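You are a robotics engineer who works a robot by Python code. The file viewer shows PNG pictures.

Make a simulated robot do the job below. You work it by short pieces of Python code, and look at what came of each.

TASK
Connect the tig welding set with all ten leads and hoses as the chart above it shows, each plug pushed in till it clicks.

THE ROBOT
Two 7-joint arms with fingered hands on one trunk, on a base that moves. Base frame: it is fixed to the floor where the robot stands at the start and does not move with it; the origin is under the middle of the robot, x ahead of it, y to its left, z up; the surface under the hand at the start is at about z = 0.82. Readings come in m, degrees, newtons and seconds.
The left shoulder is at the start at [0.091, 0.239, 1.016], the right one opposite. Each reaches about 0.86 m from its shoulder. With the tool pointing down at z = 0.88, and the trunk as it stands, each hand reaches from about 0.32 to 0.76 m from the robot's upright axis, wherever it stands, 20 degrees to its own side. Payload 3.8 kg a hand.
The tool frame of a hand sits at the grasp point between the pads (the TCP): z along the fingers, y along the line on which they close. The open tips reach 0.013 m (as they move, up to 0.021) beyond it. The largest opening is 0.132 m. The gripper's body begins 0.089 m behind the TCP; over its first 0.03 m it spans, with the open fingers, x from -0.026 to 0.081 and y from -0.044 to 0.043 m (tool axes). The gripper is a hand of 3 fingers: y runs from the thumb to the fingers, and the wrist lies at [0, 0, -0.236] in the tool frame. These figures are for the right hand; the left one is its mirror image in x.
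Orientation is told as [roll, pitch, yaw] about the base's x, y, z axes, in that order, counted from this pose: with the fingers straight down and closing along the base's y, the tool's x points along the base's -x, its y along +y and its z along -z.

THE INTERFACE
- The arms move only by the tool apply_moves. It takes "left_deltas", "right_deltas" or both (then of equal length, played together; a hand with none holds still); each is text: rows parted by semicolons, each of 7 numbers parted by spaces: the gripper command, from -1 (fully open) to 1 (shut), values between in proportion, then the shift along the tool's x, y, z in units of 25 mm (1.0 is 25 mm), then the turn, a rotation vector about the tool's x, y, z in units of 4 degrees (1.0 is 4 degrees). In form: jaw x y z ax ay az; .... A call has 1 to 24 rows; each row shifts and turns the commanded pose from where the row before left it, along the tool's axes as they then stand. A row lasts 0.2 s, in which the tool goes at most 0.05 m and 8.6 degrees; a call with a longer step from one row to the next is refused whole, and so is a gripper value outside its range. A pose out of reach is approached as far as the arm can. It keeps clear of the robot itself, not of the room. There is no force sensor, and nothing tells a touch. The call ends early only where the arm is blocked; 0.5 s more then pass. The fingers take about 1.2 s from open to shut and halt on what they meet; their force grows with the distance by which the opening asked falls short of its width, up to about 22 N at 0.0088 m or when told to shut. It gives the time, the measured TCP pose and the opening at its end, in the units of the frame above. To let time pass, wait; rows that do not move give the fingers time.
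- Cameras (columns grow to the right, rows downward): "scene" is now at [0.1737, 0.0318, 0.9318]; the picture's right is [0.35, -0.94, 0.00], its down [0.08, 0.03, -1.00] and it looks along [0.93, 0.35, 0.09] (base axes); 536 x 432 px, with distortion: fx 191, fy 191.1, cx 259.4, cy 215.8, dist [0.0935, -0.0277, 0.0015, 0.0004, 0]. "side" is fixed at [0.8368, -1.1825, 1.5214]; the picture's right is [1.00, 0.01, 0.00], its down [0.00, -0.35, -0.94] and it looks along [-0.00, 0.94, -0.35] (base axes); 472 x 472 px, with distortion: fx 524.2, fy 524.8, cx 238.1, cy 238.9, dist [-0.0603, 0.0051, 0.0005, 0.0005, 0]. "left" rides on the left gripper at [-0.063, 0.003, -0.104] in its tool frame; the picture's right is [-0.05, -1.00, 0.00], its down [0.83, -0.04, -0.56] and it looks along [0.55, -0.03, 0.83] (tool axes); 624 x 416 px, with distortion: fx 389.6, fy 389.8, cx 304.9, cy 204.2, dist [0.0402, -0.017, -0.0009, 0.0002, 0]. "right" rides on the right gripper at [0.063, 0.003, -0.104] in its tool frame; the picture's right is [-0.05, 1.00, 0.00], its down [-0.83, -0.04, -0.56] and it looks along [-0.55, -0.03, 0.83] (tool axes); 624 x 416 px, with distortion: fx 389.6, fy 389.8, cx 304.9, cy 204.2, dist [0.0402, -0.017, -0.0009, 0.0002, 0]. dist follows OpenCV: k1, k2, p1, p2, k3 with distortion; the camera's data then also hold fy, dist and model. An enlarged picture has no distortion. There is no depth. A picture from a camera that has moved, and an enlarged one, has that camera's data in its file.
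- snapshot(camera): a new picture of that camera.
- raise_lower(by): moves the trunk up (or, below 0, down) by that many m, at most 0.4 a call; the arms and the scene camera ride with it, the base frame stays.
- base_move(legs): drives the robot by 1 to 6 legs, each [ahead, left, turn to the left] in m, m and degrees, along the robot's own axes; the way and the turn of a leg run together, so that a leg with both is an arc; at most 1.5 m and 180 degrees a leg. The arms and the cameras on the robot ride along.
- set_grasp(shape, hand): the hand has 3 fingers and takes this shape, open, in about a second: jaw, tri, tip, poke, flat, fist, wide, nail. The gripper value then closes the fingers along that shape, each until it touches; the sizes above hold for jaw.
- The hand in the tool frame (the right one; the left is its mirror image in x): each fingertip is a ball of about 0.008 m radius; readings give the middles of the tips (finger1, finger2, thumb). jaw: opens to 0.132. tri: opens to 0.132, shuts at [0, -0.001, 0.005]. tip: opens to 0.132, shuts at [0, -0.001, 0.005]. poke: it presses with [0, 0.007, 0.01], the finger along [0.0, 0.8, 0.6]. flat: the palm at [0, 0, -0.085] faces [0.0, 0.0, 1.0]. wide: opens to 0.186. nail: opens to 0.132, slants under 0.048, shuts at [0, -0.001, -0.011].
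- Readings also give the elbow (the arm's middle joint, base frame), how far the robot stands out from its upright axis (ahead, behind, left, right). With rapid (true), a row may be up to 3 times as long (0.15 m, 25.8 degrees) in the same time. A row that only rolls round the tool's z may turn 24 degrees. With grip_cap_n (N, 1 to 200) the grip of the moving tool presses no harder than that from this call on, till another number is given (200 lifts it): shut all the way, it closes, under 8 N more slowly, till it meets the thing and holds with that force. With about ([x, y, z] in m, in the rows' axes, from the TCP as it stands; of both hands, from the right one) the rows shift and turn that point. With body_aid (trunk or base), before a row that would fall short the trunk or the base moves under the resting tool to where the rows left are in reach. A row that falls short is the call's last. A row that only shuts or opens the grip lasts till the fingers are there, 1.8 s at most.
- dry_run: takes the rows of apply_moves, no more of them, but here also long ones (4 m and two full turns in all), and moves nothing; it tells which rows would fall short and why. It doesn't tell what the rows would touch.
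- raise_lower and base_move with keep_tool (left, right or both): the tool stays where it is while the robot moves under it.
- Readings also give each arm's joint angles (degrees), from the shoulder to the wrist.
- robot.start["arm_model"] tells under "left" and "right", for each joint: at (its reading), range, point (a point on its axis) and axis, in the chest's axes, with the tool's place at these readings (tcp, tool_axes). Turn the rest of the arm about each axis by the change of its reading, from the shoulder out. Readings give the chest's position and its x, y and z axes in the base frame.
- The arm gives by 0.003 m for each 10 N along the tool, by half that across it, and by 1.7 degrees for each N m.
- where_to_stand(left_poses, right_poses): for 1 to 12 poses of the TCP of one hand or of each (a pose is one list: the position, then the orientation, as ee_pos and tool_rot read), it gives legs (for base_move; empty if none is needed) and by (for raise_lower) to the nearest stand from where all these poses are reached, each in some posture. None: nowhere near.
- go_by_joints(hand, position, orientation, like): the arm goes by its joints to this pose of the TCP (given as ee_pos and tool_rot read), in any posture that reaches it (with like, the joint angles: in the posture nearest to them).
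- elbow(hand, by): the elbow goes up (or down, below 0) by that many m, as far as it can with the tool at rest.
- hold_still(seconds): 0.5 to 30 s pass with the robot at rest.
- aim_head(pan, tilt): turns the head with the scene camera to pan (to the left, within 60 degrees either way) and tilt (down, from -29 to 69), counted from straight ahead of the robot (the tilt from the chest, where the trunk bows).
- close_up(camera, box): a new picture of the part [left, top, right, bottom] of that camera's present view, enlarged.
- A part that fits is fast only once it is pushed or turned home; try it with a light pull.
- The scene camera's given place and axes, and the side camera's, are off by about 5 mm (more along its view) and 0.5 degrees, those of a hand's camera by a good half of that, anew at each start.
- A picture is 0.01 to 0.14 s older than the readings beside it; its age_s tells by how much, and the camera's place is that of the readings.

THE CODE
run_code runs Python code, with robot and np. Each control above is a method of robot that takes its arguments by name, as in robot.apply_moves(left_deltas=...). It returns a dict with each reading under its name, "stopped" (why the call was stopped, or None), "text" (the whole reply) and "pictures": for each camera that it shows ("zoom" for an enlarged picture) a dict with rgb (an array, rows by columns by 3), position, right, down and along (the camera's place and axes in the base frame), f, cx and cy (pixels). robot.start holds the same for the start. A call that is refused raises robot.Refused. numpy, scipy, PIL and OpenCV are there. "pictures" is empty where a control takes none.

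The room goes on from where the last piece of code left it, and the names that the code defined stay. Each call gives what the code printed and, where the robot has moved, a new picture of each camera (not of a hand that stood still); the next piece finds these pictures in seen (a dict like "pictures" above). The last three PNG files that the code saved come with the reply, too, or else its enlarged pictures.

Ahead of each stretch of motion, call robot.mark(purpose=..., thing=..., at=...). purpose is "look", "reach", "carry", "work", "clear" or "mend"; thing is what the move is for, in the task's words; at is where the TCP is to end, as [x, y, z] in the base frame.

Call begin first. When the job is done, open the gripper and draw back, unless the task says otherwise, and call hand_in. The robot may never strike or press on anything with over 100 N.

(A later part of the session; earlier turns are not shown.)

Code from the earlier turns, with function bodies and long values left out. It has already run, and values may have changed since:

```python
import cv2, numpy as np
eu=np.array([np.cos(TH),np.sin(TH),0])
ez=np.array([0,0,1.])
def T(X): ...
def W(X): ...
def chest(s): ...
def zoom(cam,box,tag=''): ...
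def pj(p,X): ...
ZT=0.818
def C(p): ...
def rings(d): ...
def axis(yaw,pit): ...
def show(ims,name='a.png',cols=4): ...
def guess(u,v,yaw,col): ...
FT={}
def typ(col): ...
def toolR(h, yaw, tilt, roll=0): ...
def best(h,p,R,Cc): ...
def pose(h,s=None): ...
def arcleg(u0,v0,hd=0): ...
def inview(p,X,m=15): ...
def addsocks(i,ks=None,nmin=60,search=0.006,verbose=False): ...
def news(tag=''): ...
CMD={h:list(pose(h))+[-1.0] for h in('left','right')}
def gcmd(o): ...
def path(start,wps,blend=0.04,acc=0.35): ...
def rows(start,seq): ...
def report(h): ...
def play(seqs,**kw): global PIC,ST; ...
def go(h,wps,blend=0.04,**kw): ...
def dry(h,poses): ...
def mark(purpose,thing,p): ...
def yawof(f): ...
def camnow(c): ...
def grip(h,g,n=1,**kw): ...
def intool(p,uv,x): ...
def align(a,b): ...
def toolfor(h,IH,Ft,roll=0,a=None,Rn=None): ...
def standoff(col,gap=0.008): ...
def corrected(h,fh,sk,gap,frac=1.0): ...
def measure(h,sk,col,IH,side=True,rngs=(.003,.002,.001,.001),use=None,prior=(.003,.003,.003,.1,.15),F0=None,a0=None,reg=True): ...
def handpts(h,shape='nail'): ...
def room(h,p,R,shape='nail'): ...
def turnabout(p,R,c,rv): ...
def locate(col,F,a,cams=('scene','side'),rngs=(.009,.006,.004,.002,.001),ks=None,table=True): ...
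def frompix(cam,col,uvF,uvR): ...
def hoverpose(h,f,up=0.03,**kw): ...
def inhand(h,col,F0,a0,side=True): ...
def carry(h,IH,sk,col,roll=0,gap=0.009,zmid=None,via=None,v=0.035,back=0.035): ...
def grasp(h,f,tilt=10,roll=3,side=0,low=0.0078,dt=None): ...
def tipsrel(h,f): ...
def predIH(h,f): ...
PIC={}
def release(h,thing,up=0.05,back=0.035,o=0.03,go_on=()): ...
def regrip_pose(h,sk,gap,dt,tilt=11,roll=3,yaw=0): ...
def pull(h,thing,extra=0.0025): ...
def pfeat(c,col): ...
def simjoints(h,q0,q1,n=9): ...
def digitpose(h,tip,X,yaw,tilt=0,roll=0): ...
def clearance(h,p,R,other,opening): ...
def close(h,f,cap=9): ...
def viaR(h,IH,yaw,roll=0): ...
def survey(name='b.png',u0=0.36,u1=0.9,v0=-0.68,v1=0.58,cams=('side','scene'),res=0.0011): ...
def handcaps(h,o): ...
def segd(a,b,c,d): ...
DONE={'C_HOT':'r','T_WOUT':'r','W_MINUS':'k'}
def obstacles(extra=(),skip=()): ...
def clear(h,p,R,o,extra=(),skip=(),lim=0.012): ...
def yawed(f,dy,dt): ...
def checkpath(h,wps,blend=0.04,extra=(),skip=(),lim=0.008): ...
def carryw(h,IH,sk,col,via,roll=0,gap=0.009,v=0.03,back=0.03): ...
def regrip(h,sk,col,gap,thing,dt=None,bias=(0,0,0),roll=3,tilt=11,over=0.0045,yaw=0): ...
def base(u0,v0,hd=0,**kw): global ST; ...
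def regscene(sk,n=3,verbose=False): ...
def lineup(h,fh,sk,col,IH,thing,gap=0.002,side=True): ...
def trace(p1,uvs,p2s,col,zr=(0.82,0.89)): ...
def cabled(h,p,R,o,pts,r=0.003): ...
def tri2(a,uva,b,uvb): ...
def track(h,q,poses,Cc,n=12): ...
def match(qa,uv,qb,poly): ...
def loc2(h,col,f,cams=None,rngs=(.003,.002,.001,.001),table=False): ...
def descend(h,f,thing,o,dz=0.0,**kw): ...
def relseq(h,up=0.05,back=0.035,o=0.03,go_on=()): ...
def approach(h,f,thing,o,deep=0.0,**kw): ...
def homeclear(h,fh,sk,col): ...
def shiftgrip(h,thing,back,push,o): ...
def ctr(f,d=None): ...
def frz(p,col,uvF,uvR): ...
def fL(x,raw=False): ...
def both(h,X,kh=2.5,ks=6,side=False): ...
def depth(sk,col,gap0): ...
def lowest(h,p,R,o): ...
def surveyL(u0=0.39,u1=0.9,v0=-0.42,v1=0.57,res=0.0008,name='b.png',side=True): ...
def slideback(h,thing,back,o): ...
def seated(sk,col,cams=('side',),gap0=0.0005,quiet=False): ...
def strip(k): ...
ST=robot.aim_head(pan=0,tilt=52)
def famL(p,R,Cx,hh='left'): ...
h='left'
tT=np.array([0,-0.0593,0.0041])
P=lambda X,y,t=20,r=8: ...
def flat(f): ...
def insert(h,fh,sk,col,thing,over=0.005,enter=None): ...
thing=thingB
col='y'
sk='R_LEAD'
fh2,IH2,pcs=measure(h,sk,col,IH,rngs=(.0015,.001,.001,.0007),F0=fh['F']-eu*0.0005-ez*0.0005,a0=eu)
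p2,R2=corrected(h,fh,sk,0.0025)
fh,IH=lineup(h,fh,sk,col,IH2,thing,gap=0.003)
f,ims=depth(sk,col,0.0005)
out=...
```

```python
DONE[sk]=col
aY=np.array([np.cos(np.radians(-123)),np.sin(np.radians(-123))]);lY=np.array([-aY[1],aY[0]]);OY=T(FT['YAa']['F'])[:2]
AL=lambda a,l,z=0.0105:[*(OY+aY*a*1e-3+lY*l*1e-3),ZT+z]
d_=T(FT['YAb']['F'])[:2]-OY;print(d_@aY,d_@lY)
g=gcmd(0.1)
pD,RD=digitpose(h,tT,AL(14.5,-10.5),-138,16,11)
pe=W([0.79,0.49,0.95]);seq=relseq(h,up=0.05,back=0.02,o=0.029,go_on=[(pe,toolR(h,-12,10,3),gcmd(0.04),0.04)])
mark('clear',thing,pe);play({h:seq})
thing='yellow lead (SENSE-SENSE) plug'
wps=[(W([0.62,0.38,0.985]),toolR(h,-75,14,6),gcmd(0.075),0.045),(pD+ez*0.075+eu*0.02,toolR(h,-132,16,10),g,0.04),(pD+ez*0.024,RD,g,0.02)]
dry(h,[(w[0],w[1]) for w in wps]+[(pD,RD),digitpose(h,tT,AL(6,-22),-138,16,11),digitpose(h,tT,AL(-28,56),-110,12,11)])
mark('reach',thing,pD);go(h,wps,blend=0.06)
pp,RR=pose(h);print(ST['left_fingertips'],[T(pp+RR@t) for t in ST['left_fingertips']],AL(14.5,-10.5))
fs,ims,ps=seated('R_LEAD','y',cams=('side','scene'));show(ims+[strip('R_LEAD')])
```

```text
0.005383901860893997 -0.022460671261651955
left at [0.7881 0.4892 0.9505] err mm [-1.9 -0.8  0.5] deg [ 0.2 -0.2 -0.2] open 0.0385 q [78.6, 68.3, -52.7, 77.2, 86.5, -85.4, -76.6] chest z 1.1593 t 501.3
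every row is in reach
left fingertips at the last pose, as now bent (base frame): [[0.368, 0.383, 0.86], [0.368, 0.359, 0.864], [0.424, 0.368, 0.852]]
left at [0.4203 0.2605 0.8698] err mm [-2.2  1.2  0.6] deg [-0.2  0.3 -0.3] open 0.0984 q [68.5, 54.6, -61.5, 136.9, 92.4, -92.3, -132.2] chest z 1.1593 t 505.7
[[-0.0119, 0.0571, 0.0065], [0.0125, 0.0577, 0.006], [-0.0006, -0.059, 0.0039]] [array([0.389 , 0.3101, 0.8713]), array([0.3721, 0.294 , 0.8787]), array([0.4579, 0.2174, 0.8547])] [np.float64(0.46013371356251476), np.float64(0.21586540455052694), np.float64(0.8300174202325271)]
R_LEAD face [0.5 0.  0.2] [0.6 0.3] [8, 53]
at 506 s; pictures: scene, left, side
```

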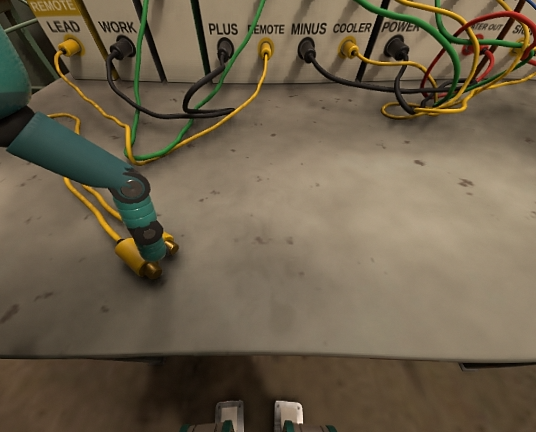

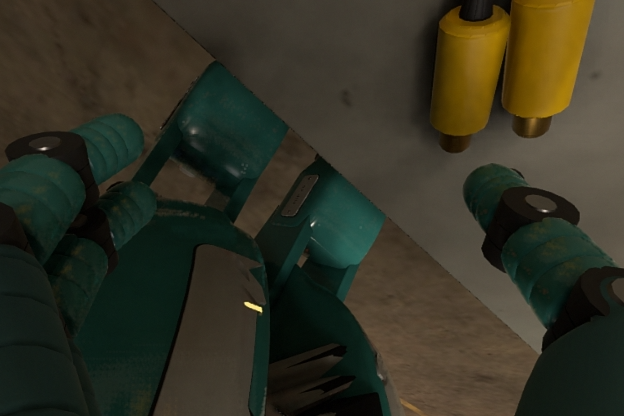

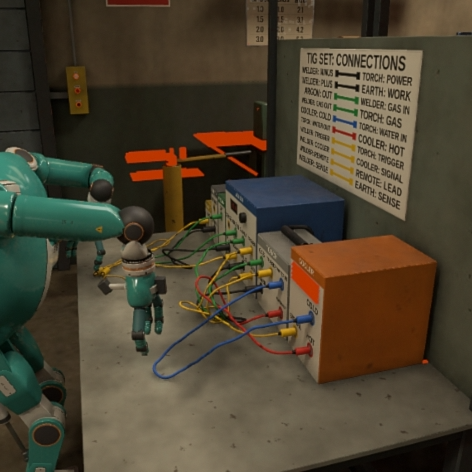

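```python
out=[]
for k in('YAa','YAb'):
    g_,i_=locate('y',FT[k]['F'],FT[k]['a'],cams=(h,),rngs=(.003,.002,.001,.001));out+=i_;print(T(g_['F']-FT[k]['F'])*1000)
pl=C(camnow(h));print(pj(pl,pp+RR@np.array(ST['left_fingertips'][2])))
show(out+ims+[strip('R_LEAD')[:,::2]],cols=5)
```

```text
y face [0.475  0.2213 0.8288] yaw -119.5 pitch 0.8 [67]
[-1.8243 -1.0532 -0.0981]
y face [0.4533 0.2286 0.8288] yaw -126.1 pitch 0.6 [85]
[-1.7667 -1.4567 -0.3422]
[493.6328 188.4192]
at 506 s; pictures: a.png
```

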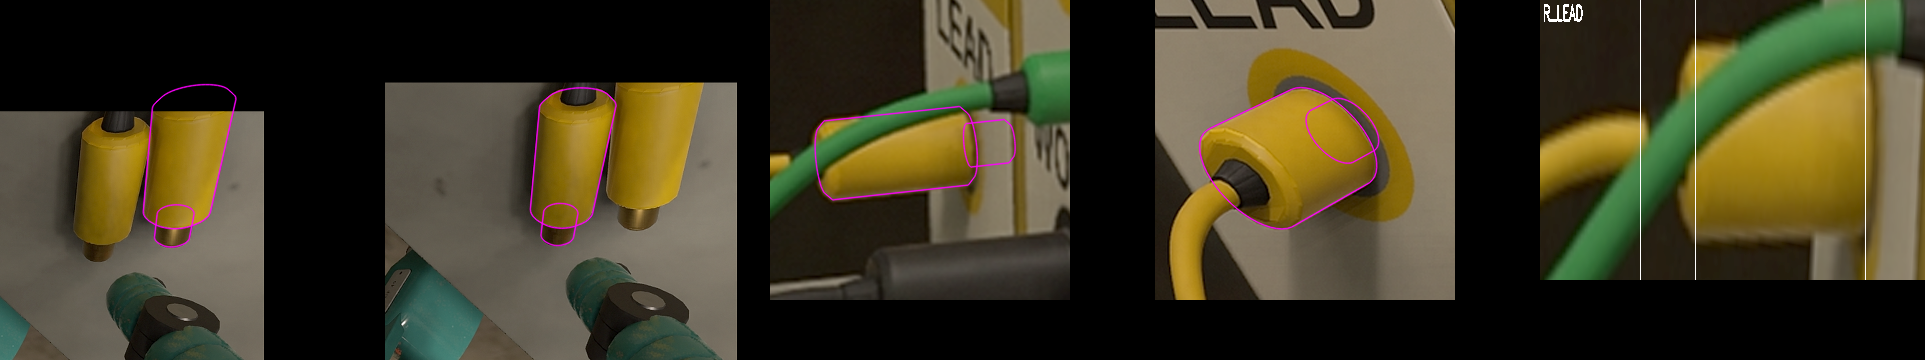

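```python
OY=T(FT['YAa']['F'])[:2]+np.array([-0.0017,-0.0012])
e=pose(h)[0]-CMD[h][0];tT=np.array([-0.0003,-0.059,0.0039])
P=lambda X,y,t=16,r=11:(lambda a:(a[0]-e*0.6,a[1]))(digitpose(h,tT,X,y,t,r))
q0=P(AL(15.5,-11),-138);q1=P(AL(6,-22.5),-138);q2=P(AL(-6,-20),-137)
q3=P(AL(-11,5),-130,15);q4=P(AL(-19,32),-120,14);q5=P(AL(-30,56),-108,12)
q6=P(AL(-27,50,0.042),-100,11,7)
go(h,[(q0[0]+ez*0.012,q0[1],g,0.01),(*q0,g,0.006)],blend=0.003)
mark('work',thing,q5[0])
go(h,[(*q1,g,0.005),(*q2,g,0.005),(*q3,g,0.009),(*q4,g,0.011),(*q5,g,0.011),(*q6,g,0.015)],blend=0.003)
```

```text
left at [0.4189 0.2572 0.8463] err mm [-2.3  0.8  1.6] deg [-0.2  0.1 -0.1] open 0.0984 q [66.3, 53.2, -64.0, 135.5, 88.0, -91.1, -133.2] chest z 1.1593 t 506.8
left at [0.4745 0.227  0.8736] err mm [-1.5  0.7  1.4] deg [-0.1  0.2  0.1] open 0.0985 q [69.0, 53.0, -58.6, 134.9, 83.5, -88.7, -96.8] chest z 1.1593 t 510.3
at 510 s; pictures: scene, left, side
```

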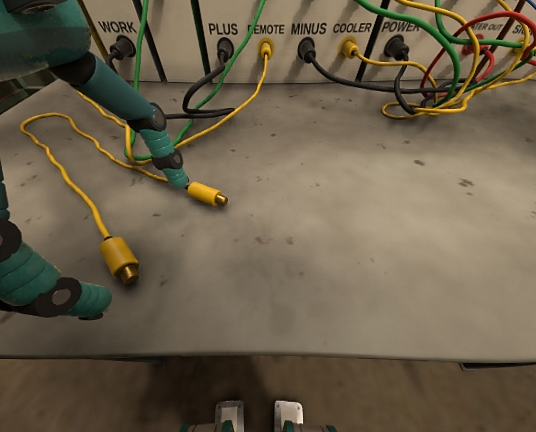

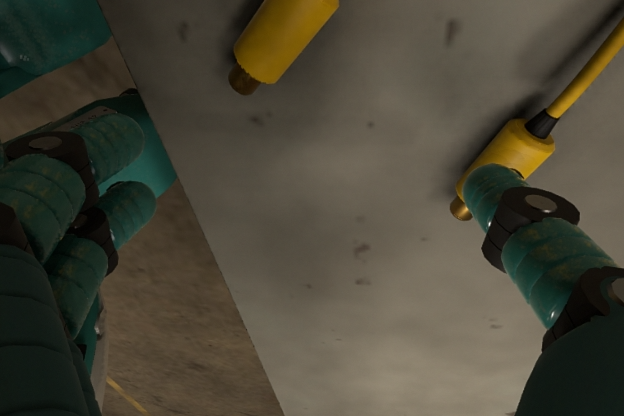

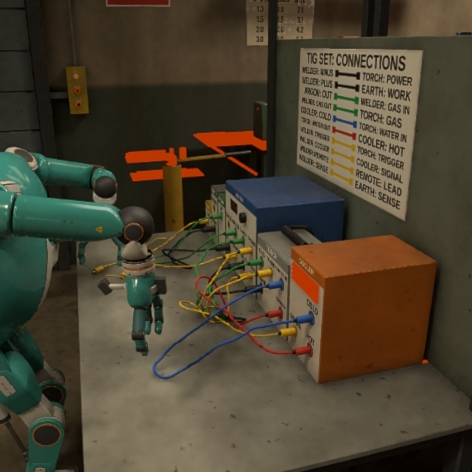

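```python
sc=C(camnow('scene'));out=[]
FT['YAa'],i_=locate('y',*frz(sc,'y',(216,198),(192,188)),cams=('scene',h));out+=i_
FT['YAb'],i_=locate('y',*frz(sc,'y',(126,269),(110,243)),cams=('scene',h));out+=i_
show(out)
for k in('YAa','YAb'):
    p,R=grasp(h,flat(FT[k]),tilt=8,roll=3,dt=0.0215);print(k,T(p),famL(p,R,chest(ST)),clear(h,p,R,0.028,extra=[(n,FT[n]) for n in('YAa','YAb') if n!=k],lim=0.05))
```

```text
y face [0.5363 0.1819 0.8294] yaw -115.6 pitch 0.1 [78, 57]
y face [0.4521 0.2462 0.8295] yaw -135.8 pitch -0.6 [48, 53]
YAa [0.5441 0.2002 0.817 ] (27, 117, -118) {'YAb': (33.7, 'f_mid'), 'YAb_pin': (47.7, 'f_mid')}
YAb [0.4658 0.2607 0.817 ] (9, 135, -129) {'YAa': (26.8, 't_prox'), 'YAa_pin': (37.3, 't_prox')}
at 510 s; pictures: a.png
```

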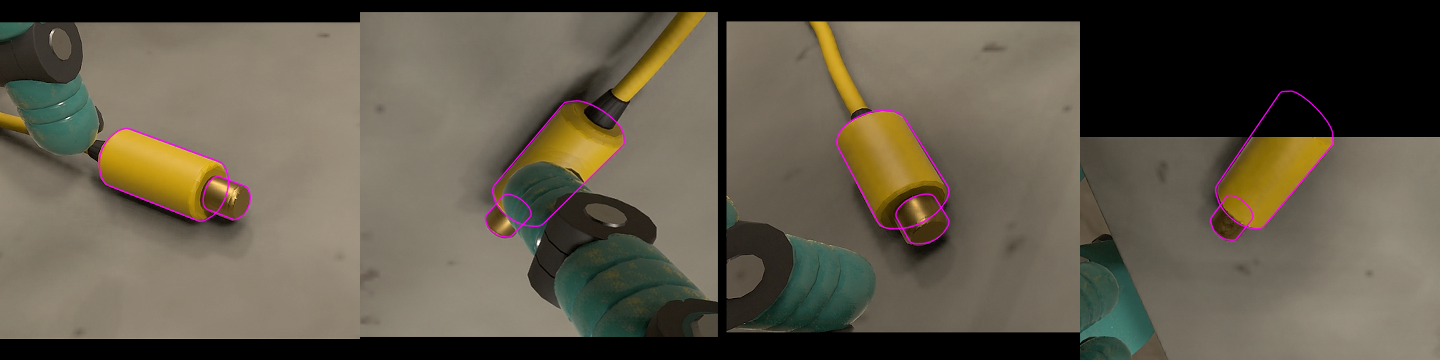

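```python
z1=zoom('scene',[20,90,200,235]);z2=zoom('side',[85,215,185,295])
show([z1['rgb'],z2['rgb']])
```

```text
at 510 s; pictures: a.png
```

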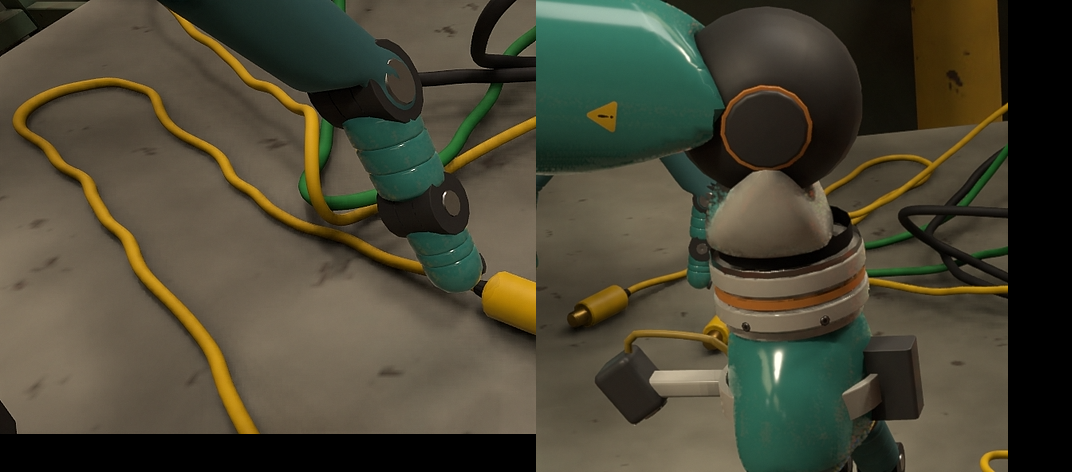

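```python
f=flat(FT['YAb']);o=0.028;p,R=grasp(h,f,tilt=9,roll=3,dt=0.0215)
wps=[(0.5*(CMD[h][0]+p+ez*0.045)+ez*0.008,toolR(h,-120,10,5),gcmd(0.05),0.012),(p+ez*0.034,R,gcmd(o),0.011)]
dry(h,[(w[0],w[1]) for w in wps]+[(p,R),(p+ez*0.05,R)])
mark('reach',thing,p);go(h,wps);PIC.clear()
f=loc2(h,'y',f,cams=(h,),table=True);tipsrel(h,f);print(ST['left_opening'])
```

```text
every row is in reach
left fingertips at the last pose, as now bent (base frame): [[0.322, 0.423, 0.864], [0.311, 0.403, 0.867], [0.419, 0.357, 0.861]]
left at [0.4648 0.2619 0.8532] err mm [-0.8  1.3  2. ] deg [ 0.1 -0.  -0.1] open 0.0306 q [68.5, 56.2, -63.1, 136.9, 80.7, -89.9, -133.2] chest z 1.1593 t 512.2
y face [0.4503 0.245  0.8287] yaw -135.9 pitch 0.7 [80]
 tips (back, left, up) mm [[35.5, -23.9, 35.1], [11.8, -23.4, 38.0], [23.7, 22.5, 35.0]]
0.0306
at 512 s; pictures: scene, left, side, a.png
```

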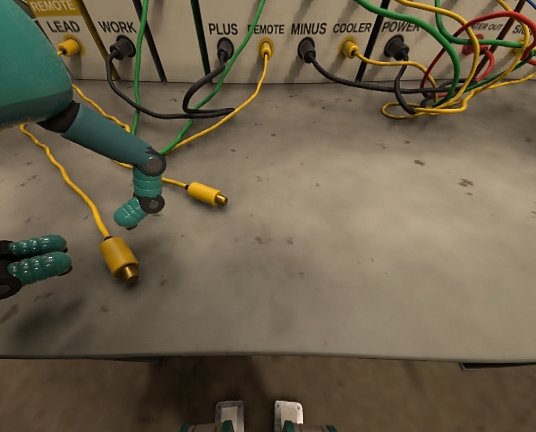

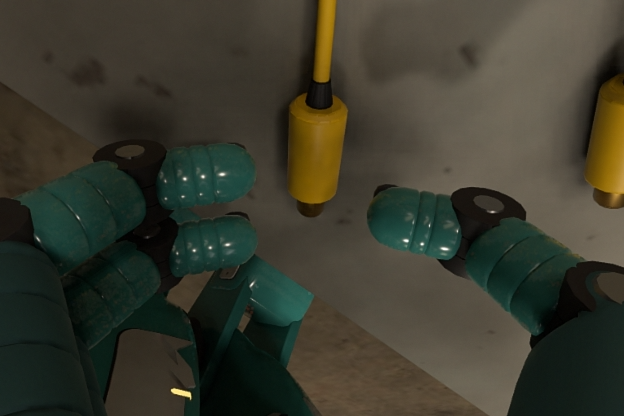

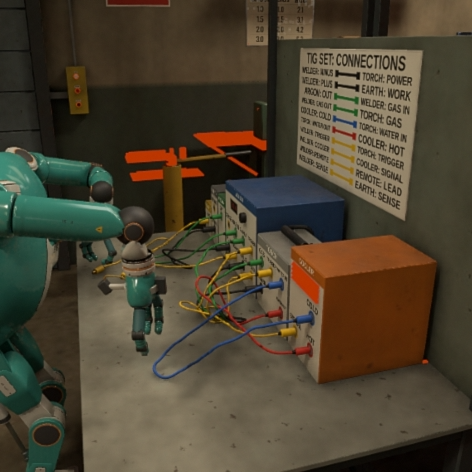

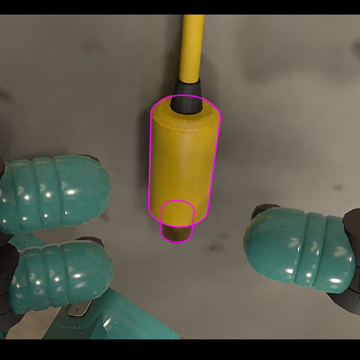

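```python
f2=flat(f);col='y'
p,R=descend(h,f2,thing,0.028,dz=-0.0003,tilt=9,roll=3,dt=0.0215)
grip(h,1.0,n=3,grip_cap_n=12)
fh,IH=inhand(h,'y',f2['F'],f2['a'],True)
```

```text
left at [0.464  0.2584 0.819 ] err mm [-0.4 -0.   3.4] deg [ 0.2  0.1 -0. ] open 0.0289 q [65.2, 54.5, -66.6, 134.7, 74.7, -87.9, -134.6] chest z 1.1594 t 513.3
 tips (back, left, up) mm [[32.9, -22.0, 0.2], [9.2, -21.5, 3.4], [21.0, 23.1, 0.6]]
left at [0.4641 0.2588 0.8186] err mm [-0.3  0.4  3. ] deg [ 0.1 -0.2  0.1] open 0.0158 q [65.2, 54.6, -66.7, 134.8, 74.5, -87.9, -134.5] chest z 1.1592 t 514.4
in tool [ 0.0185 -0.0012 -0.008 ] [ 0.9887 -0.0016  0.1502] [-135.7    0.2] [47, 67, 41]
 tips (back, left, up) mm [[31.2, -15.2, -0.3], [7.1, -14.5, 3.1], [18.9, 18.8, 0.4]]
at 514 s; pictures: scene, left, side, a.png
```

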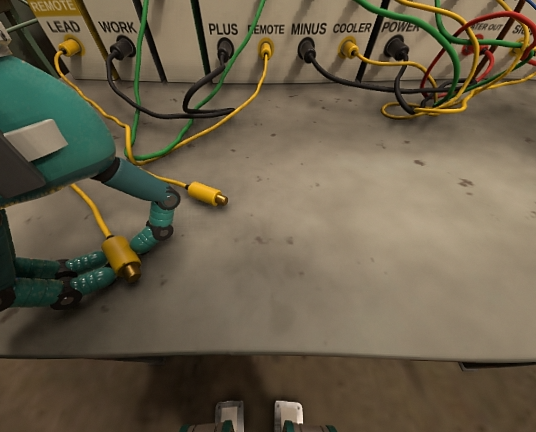

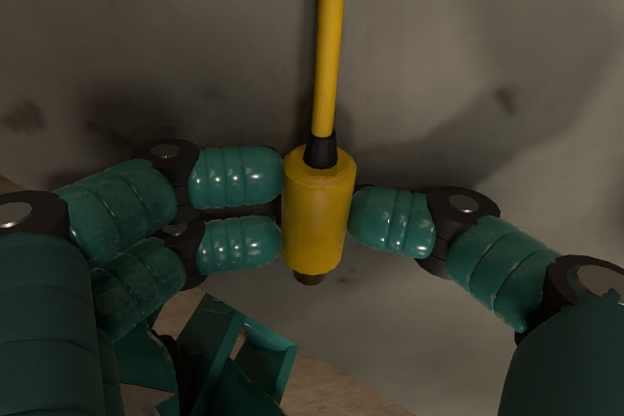

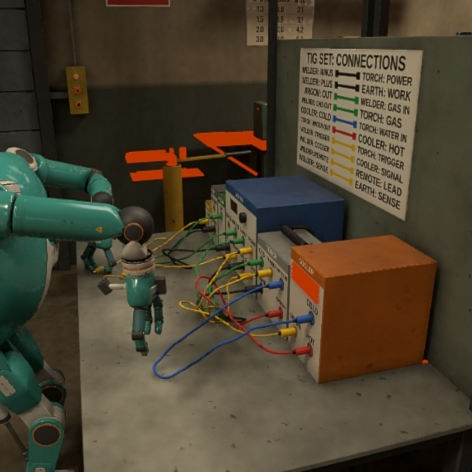

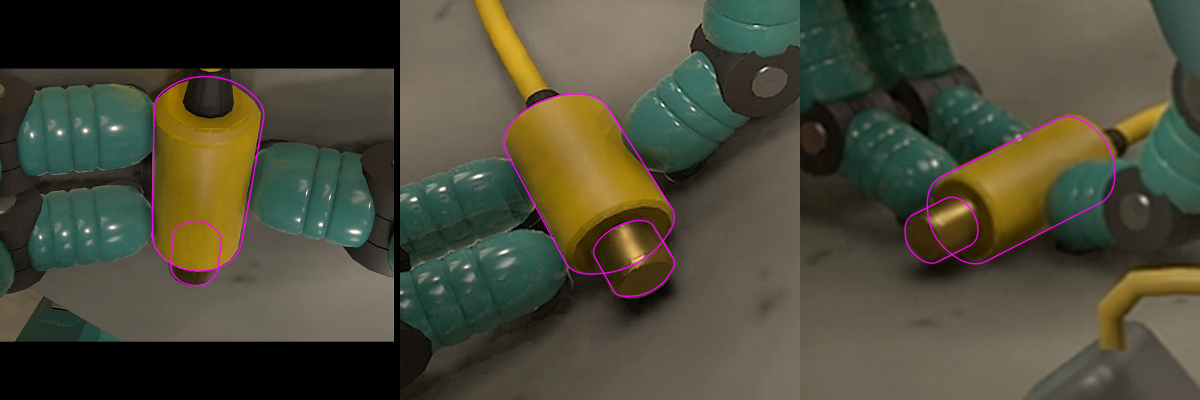

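```python
sk='E_SENSE';pc,Rc=CMD[h][:2]
IH=(np.array([0.0205,-0.0025,-0.008]),np.array([0.988,-0.03,0.15]))
w=carryw(h,IH,sk,col,via=[([0.535,0.285,0.94],-98,3),([0.665,0.36,1.0],-35,3)],roll=3,v=0.03)
p1,R1=w[-1][:2]
wps=[(pc+ez*0.005,Rc,1.0,0.003),(pc+ez*0.03+eu*0.006,Rc,1.0,0.012)]+w[:2]+[(p1+W([-0.04,0.0,0.012]),R1,1.0,0.028),(p1,R1,1.0,0.012)]
checkpath(h,wps,blend=0.06)
for t in track(h,ST['left_joint angles'],[tuple(CMD[h][:2])]+[(w_[0],w_[1]) for w_ in wps]+[(p1+eu*0.026,R1)],chest(ST)): print(t)
mark('carry',thing,p1)
ST=robot.aim_head(pan=0,tilt=40);PIC.clear()
go(h,wps,blend=0.06)
fh,IH,pcs=measure(h,sk,col,IH);tipsrel(h,fh)
```

```text
path clearance {}
(array([  92.,   58.,  -96.,  135.,   80.,  -65., -130.]), np.float64(0.0), array([0.52, 0.55, 1.16]))
(array([  93.,   60.,  -92.,  135.,   85.,  -68., -131.]), np.float64(0.0), array([0.51, 0.56, 1.17]))
(array([  95.,   72.,  -76.,  131.,  100.,  -75., -111.]), np.float64(0.2), array([0.47, 0.6 , 1.21]))
(array([103.,  78., -80., 111., 103., -76., -72.]), np.float64(0.0), array([0.45, 0.62, 1.25]))
(array([100.,  60., -82.,  72.,  98., -77., -58.]), np.float64(0.0), array([0.52, 0.55, 1.21]))
(array([ 99.,  52., -80.,  56.,  97., -78., -66.]), np.float64(0.0), array([0.54, 0.51, 1.19]))
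(array([100.,  44., -78.,  41.,  96., -80., -74.]), np.float64(0.0), array([0.55, 0.47, 1.19]))
left at [0.8552 0.3968 0.9507] err mm [-2.  -0.6  1.8] deg [-0.2 -0.2 -0.1] open 0.0142 q [89.0, 48.4, -55.6, 56.7, 79.0, -88.2, -66.3] chest z 1.1592 t 521.9
 left shift [0.3 0.9 0.4] n112 r[16.68 11.62]; scene shift [ 0.1 -0.3 -0.2] n54 r[16.61 11.51]; side shift [-0.3  0.1  0.1] n80 r[16.31 10.97];
tip-socket [-11.7  -2.1   1.3] face [-22.1  -1.9   1.3] yaw,pitch [-1.  -0.1] [57, 42, 8] sd [0.2 0.2 0.2] [0.4 0.4]
in tool [ 0.0198 -0.0012 -0.0075] [ 0.9878 -0.0148  0.1551] was [ 0.0205 -0.0025 -0.008 ] [ 0.988 -0.03   0.15 ]
 tips (back, left, up) mm [[32.8, -14.7, -0.1], [8.7, -14.4, 3.5], [19.9, 16.2, 1.4]]
at 522 s; pictures: scene, left, side, a.png
```

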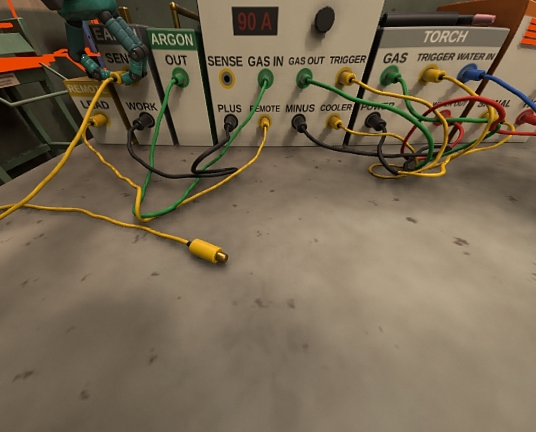

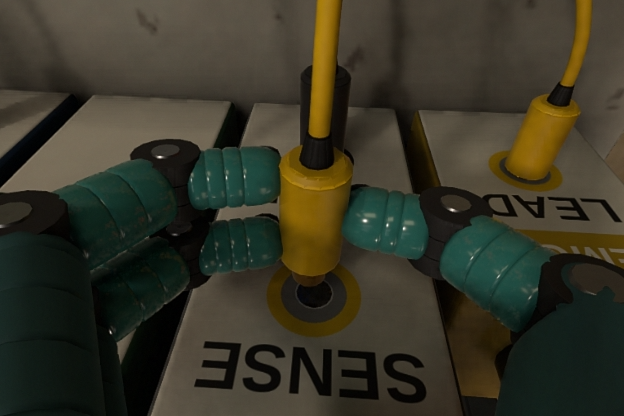

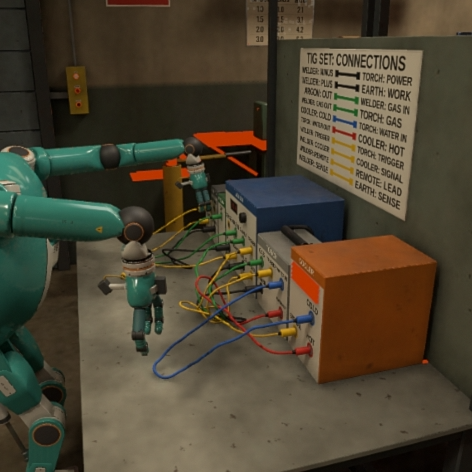

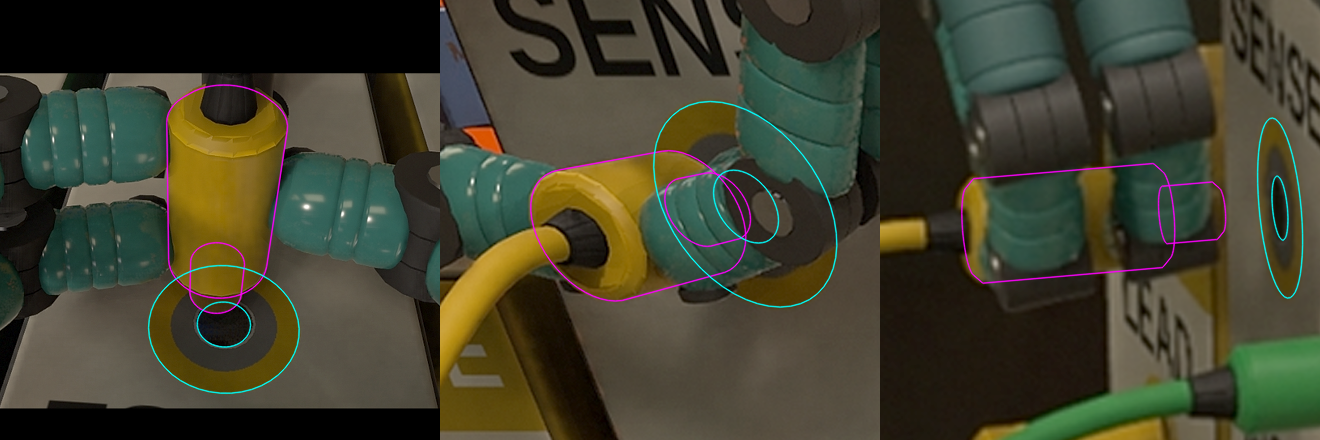

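```python
homeclear(h,fh,sk,col)
fh,IH=lineup(h,fh,sk,col,IH,thing,gap=0.003)
```

```text
{'panel': (-2.6, 'f_mid')}
left at [0.8648 0.3976 0.9487] err mm [-1.1 -1.3  1.1] deg [-0.2 -0.1 -0.3] open 0.0142 q [89.9, 46.7, -55.7, 52.7, 78.6, -87.7, -67.7] chest z 1.1592 t 522.6
 left shift [ 0.1 -0.4  0.1] n100 r[16.82 11.73]; scene shift [ 0.2 -0.3 -0.1] n50 r[16.62 11.58]; side shift [-0.1 -0.  -0.1] n82 r[16.43 10.92];
tip-socket [-3.8  0.3  0.1] face [-14.2   0.3  -0. ] yaw,pitch [-0.3  0.5] [63, 42, 9] sd [0.3 0.2 0.2] [0.4 0.4]
in tool [ 0.0182 -0.0022 -0.0084] [ 0.9894 -0.0123  0.1449] was [ 0.0198 -0.0012 -0.0075] [ 0.9878 -0.0148  0.1551]
 tips (back, left, up) mm [[31.1, -15.9, -0.4], [7.0, -15.5, 2.9], [18.2, 15.0, 1.0]]
at 523 s; pictures: scene, left, side, a.png
```

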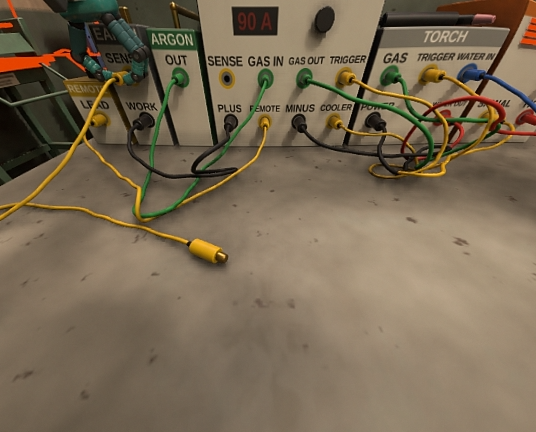

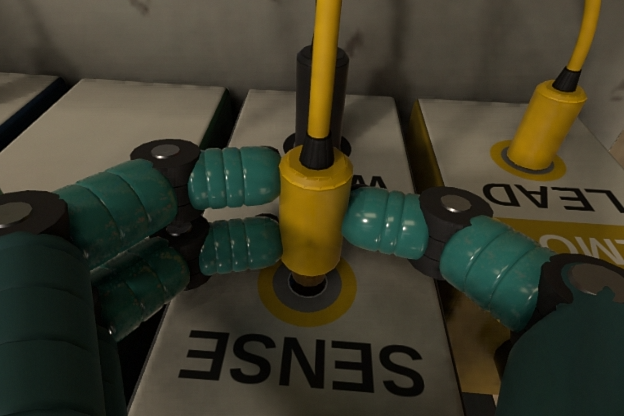

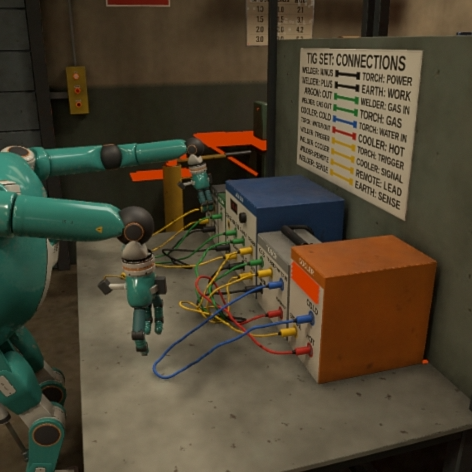

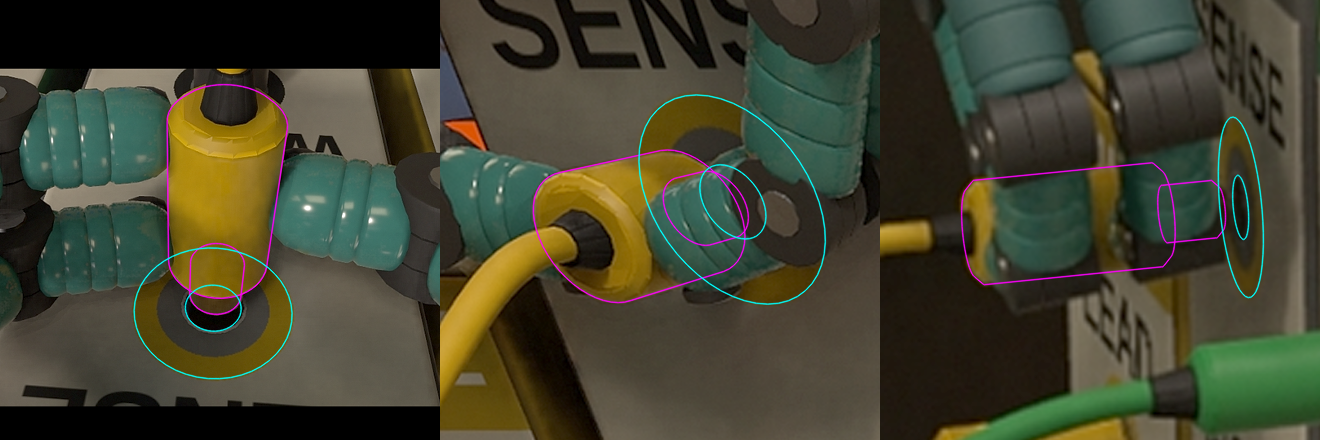

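```python
ok=insert(h,fh,sk,col,thing,over=0.003)
f,ims=depth(sk,col,0.001);show(ims)
```

```text
left at [0.8702 0.3981 0.9494] err mm [-2.9 -0.5  1.7] deg [-0.2 -0.1 -0.1] open 0.0143 q [91.1, 44.7, -56.0, 48.2, 78.4, -87.9, -69.5] chest z 1.1592 t 523.5
left at [0.8789 0.3972 0.9481] err mm [-4.1 -1.3  0.4] deg [-0.2 -0.1 -0.1] open 0.0131 q [92.4, 42.5, -56.2, 43.1, 78.1, -87.5, -72.1] chest z 1.1591 t 524.5
E_SENSE face [-1.2  0.  -0. ] [ 0.3 -0.2] [5, 35, 42]
 tips (back, left, up) mm [[29.2, -14.9, -0.1], [5.6, -14.5, 1.4], [16.7, 14.7, -0.2]]
at 525 s; pictures: scene, left, side, a.png
```

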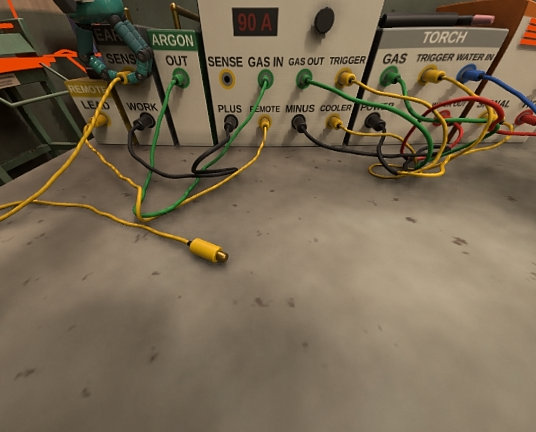

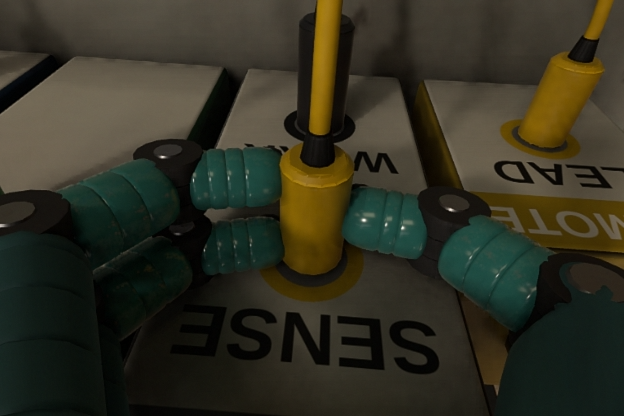

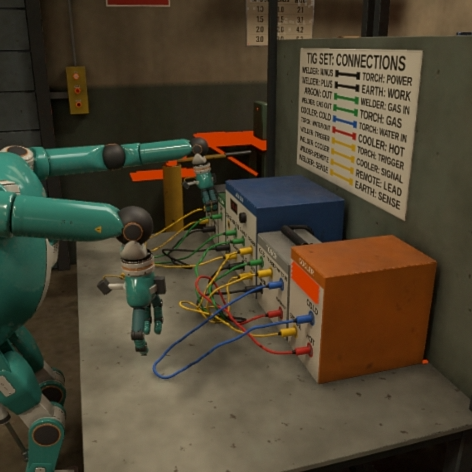

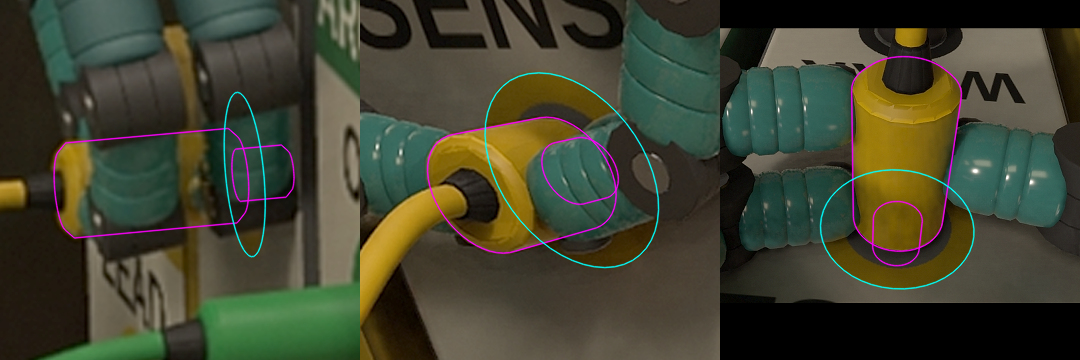

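```python
def shiftgrip2(h,thing,back,push,o,low=0.0013):
    pc,Rc=CMD[h][:2];e=T(pose(h)[0]-pc)[0];p0=pc+eu*e*0.8;g=gcmd(o);p1=pc+eu*(e-back)-ez*low
    mark('work',thing,p1+eu*push+ez*low)
    play({h:[(p0,Rc,g),(p1-eu*0.0005,Rc,g),(p1-eu*0.0005,Rc,g),(p1,Rc,g)]})
    grip(h,1.0,grip_cap_n=200)
    go(h,[(p1+eu*0.0015+ez*low,Rc,1.0,0.002),(p1+eu*push+ez*low,Rc,1.0,0.003)],blend=0.0005)
shiftgrip2(h,thing,0.0042,0.0085,0.025)
f,ims=depth(sk,col,0.0005);show(ims)
```

```text
left at [0.8739 0.3985 0.9476] err mm [-0.7 -0.   1.2] deg [-0.1  0.1 -0.2] open 0.024 q [91.3, 44.0, -55.9, 46.5, 78.2, -88.0, -70.4] chest z 1.1589 t 525.8
left at [0.8729 0.3976 0.9472] err mm [-1.8 -1.   0.8] deg [-0.1  0.1 -0.2] open 0.014 q [91.3, 44.0, -55.9, 46.5, 78.2, -87.9, -70.4] chest z 1.1588 t 527.0
left at [0.8761 0.3971 0.947 ] err mm [-7.  -1.4 -0.7] deg [-0.1  0.4 -0.4] open 0.0133 q [92.3, 42.3, -56.0, 42.8, 78.0, -87.9, -72.3] chest z 1.1589 t 528.2
E_SENSE face [0.6 0.  0. ] [-0.  -0.1] [3, 35, 44]
 tips (back, left, up) mm [[34.7, -16.0, -2.4], [10.4, -16.4, 0.4], [21.5, 14.0, -0.5]]
at 528 s; pictures: scene, side, a.png
```

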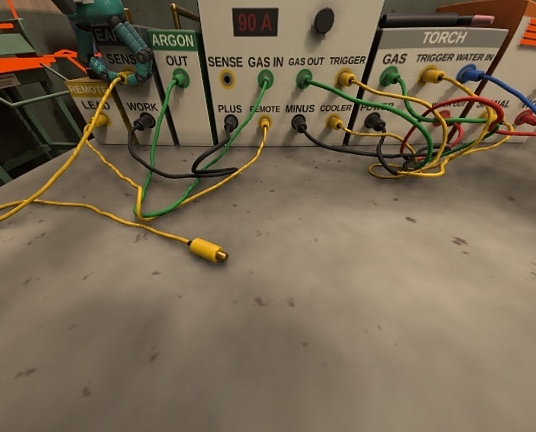

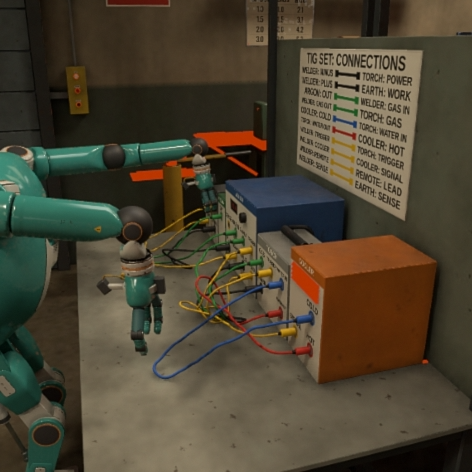

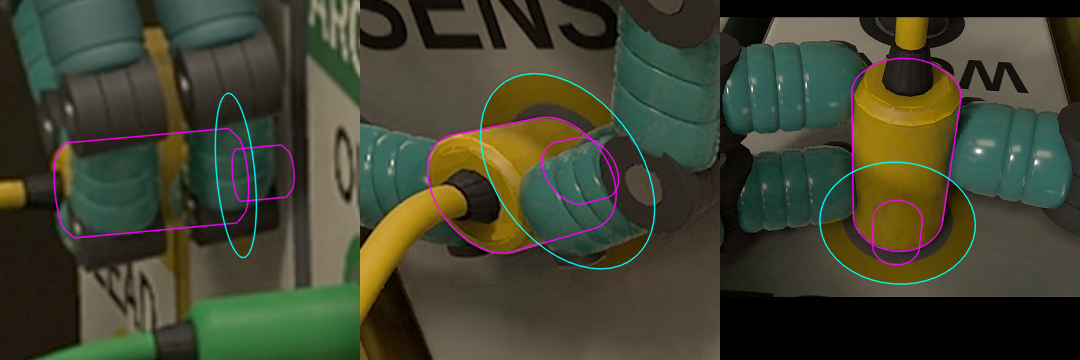

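```python
pull(h,thing,extra=0.0018)
f,ims=depth(sk,col,0.0005)
regscene('W_SENSE')
FT['YAa'],i_=locate('y',FT['YAa']['F'],FT['YAa']['a'],cams=('scene',),rngs=(.005,.003,.002,.001,.001));show(ims+i_)
z2=zoom('side',[85,190,245,300]);z1=zoom('scene',[0,60,260,270]);show([z1['rgb'],z2['rgb']],'b.png')
```

```text
left at [0.8734 0.3988 0.948 ] err mm [0.1 0.2 0.3] deg [-0.1  0.  -0.3] open 0.0132 q [92.2, 44.5, -58.3, 46.6, 80.1, -87.0, -70.1] chest z 1.1586 t 529.1
E_SENSE face [0.7 0.  0. ] [ 0.1 -0.3] [1, 35, 41]
 tips (back, left, up) mm [[36.8, -13.2, -2.9], [13.3, -14.7, 1.4], [24.5, 15.5, -0.7]]
y face [0.5369 0.1824 0.8289] yaw -115.8 pitch 0.1 [81]
at 529 s; pictures: scene, side, a.png, b.png
```

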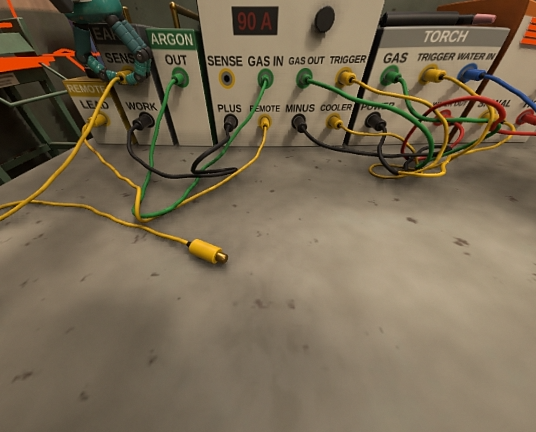

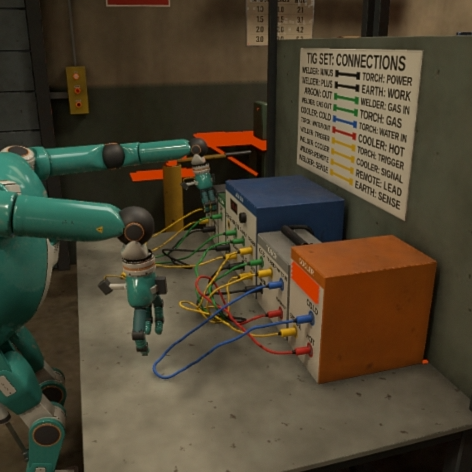

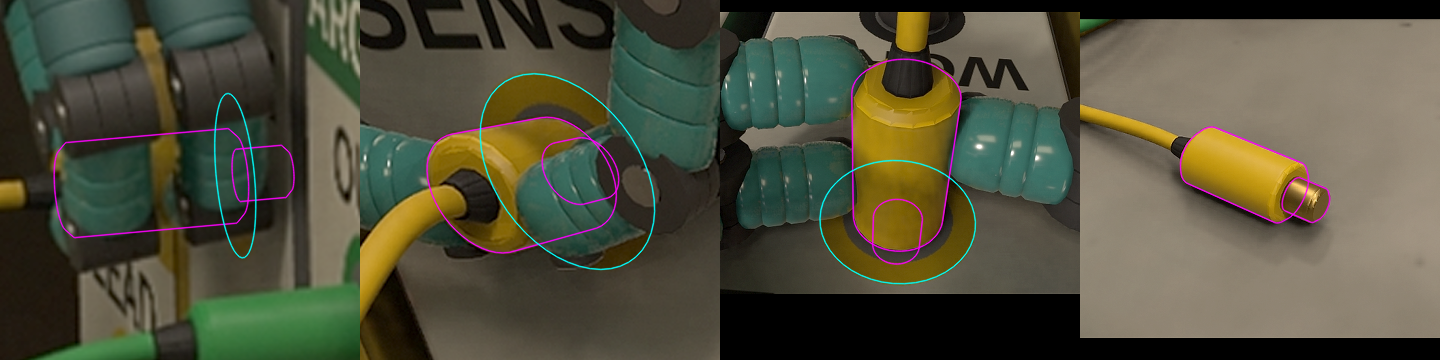

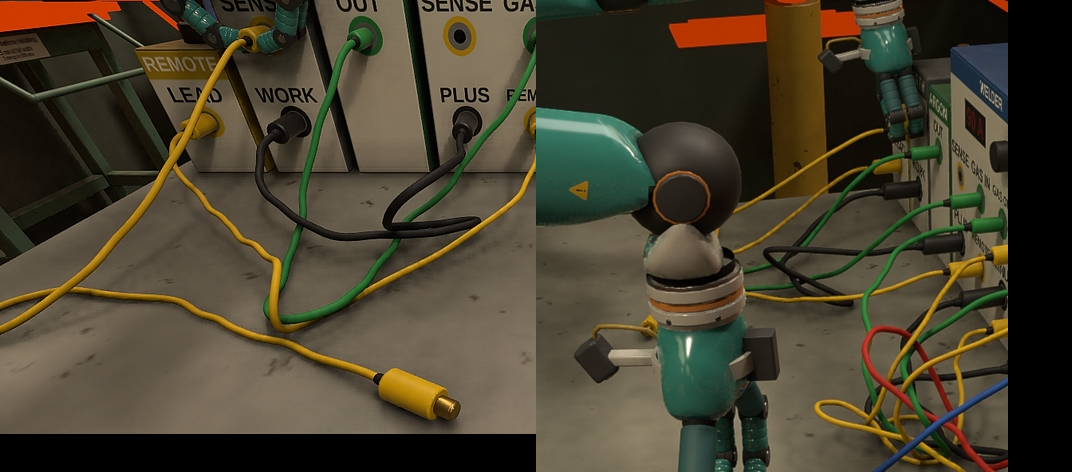

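```python
DONE[sk]=col
pe=W([0.80,0.39,1.015]);seq=relseq(h,up=0.045,back=0.02,o=0.028,go_on=[(pe,toolR(h,-12,10,3),gcmd(0.028),0.04)])
mark('clear',thing,pe);play({h:seq})
f=flat(FT['YAa']);o=0.028;pG,RG=grasp(h,f,tilt=8,roll=3,dt=0.0215)
wps=[(W([0.65,0.29,0.985]),toolR(h,-65,10,3),gcmd(o),0.045),(pG+ez*0.09+eu*0.005,toolR(h,-110,8,3),gcmd(o),0.04),(pG+ez*0.035,RG,gcmd(o),0.025)]
print(cabled(h,pG,RG,o,[[0.575,0.28,0.85],[0.63,0.245,0.835],[0.70,0.205,0.83]]))
mark('reach',thing,pG);go(h,wps,blend=0.06);PIC.clear()
fs,ims,ps=seated('E_SENSE','y',cams=('side','scene'))
f,i_=locate('y',f['F'],f['a'],cams=(h,'scene'),rngs=(.004,.002,.001,.001));tipsrel(h,f);show(ims+i_+[strip('E_SENSE')[:, ::2]],cols=5)
```

```text
left at [0.7989 0.3911 1.0146] err mm [-1.1  1.1 -0.4] deg [ 0.2  0.2 -0.3] open 0.0272 q [89.2, 59.1, -52.3, 77.3, 85.0, -94.4, -65.4] chest z 1.1593 t 531.1
(47.6, 'camera')
left at [0.5434 0.2001 0.8521] err mm [-1.4 -0.6  0.1] deg [ 0.   0.1 -0.3] open 0.0272 q [75.2, 45.8, -64.5, 119.3, 80.5, -88.6, -119.5] chest z 1.1598 t 534.9
E_SENSE face [-0.6  0.   0. ] [-0.  -1.3] [39, 0]
y face [0.537  0.1821 0.8287] yaw -116.2 pitch 1.1 [62, 65]
 tips (back, left, up) mm [[32.1, -23.7, 34.0], [8.3, -23.3, 35.7], [19.7, 20.6, 34.2]]
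at 535 s; pictures: scene, left, side, a.png
```

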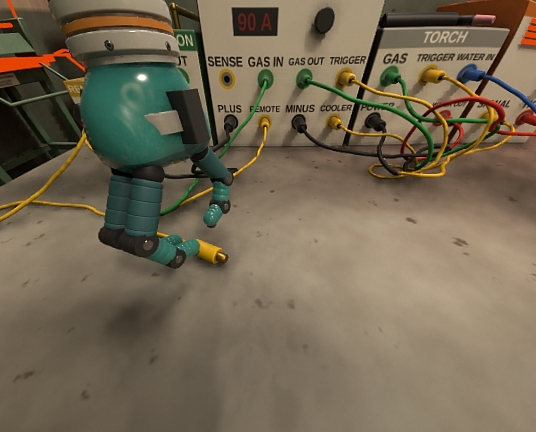

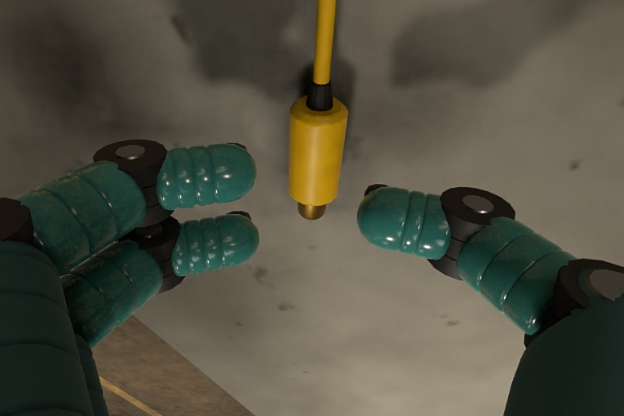

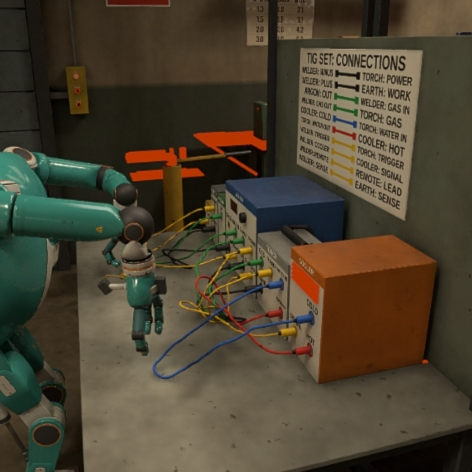

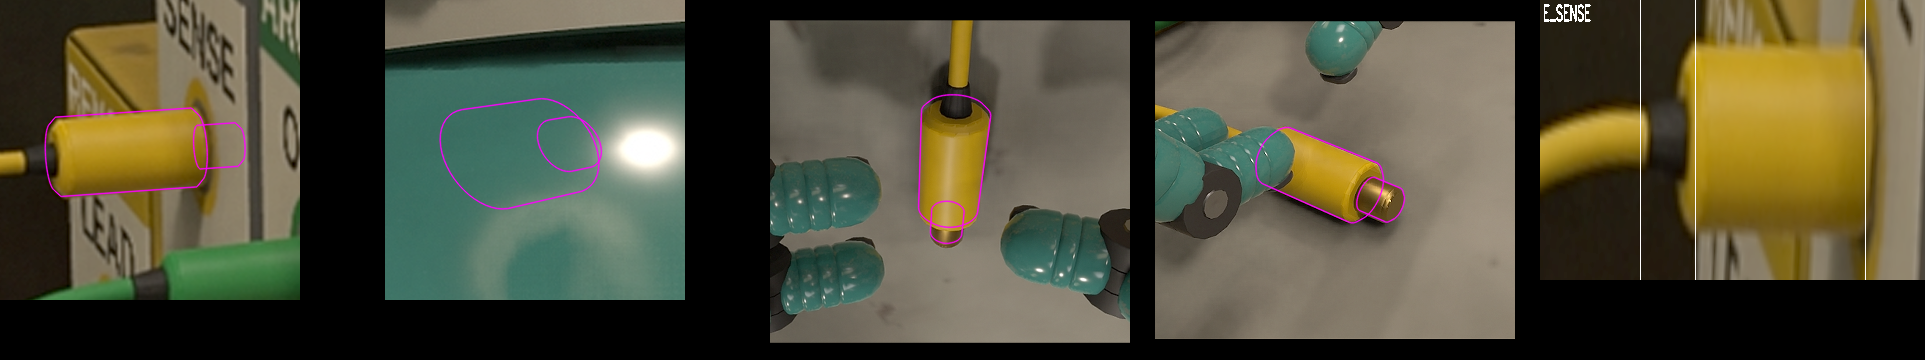

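```python
f2=flat(f);col='y'
p,R=descend(h,f2,thing,0.028,dz=-0.0003,tilt=8,roll=3,dt=0.0218)
grip(h,1.0,n=3,grip_cap_n=12)
fh,IH=inhand(h,'y',f2['F'],f2['a'],False)
```

```text
left at [0.545  0.2011 0.8176] err mm [-1.1  0.2  1. ] deg [-0.2  0.1 -0.3] open 0.0275 q [72.5, 44.6, -67.2, 116.9, 76.3, -86.0, -121.9] chest z 1.1601 t 536.1
 tips (back, left, up) mm [[34.6, -22.7, -1.6], [10.8, -22.4, 0.7], [21.9, 21.5, -1.0]]
left at [0.5449 0.2012 0.8171] err mm [-1.2  0.2  0.5] deg [-0.1  0.  -0.3] open 0.0161 q [72.4, 44.7, -67.2, 116.9, 76.2, -86.0, -121.8] chest z 1.16 t 537.2
in tool [ 0.0223 -0.002  -0.0094] [ 0.9851 -0.031   0.169 ] [-114.8   -1.7] [41, 57]
 tips (back, left, up) mm [[34.5, -15.0, -2.4], [10.3, -16.0, 0.7], [22.0, 16.4, -1.2]]
at 537 s; pictures: scene, left, side, a.png
```

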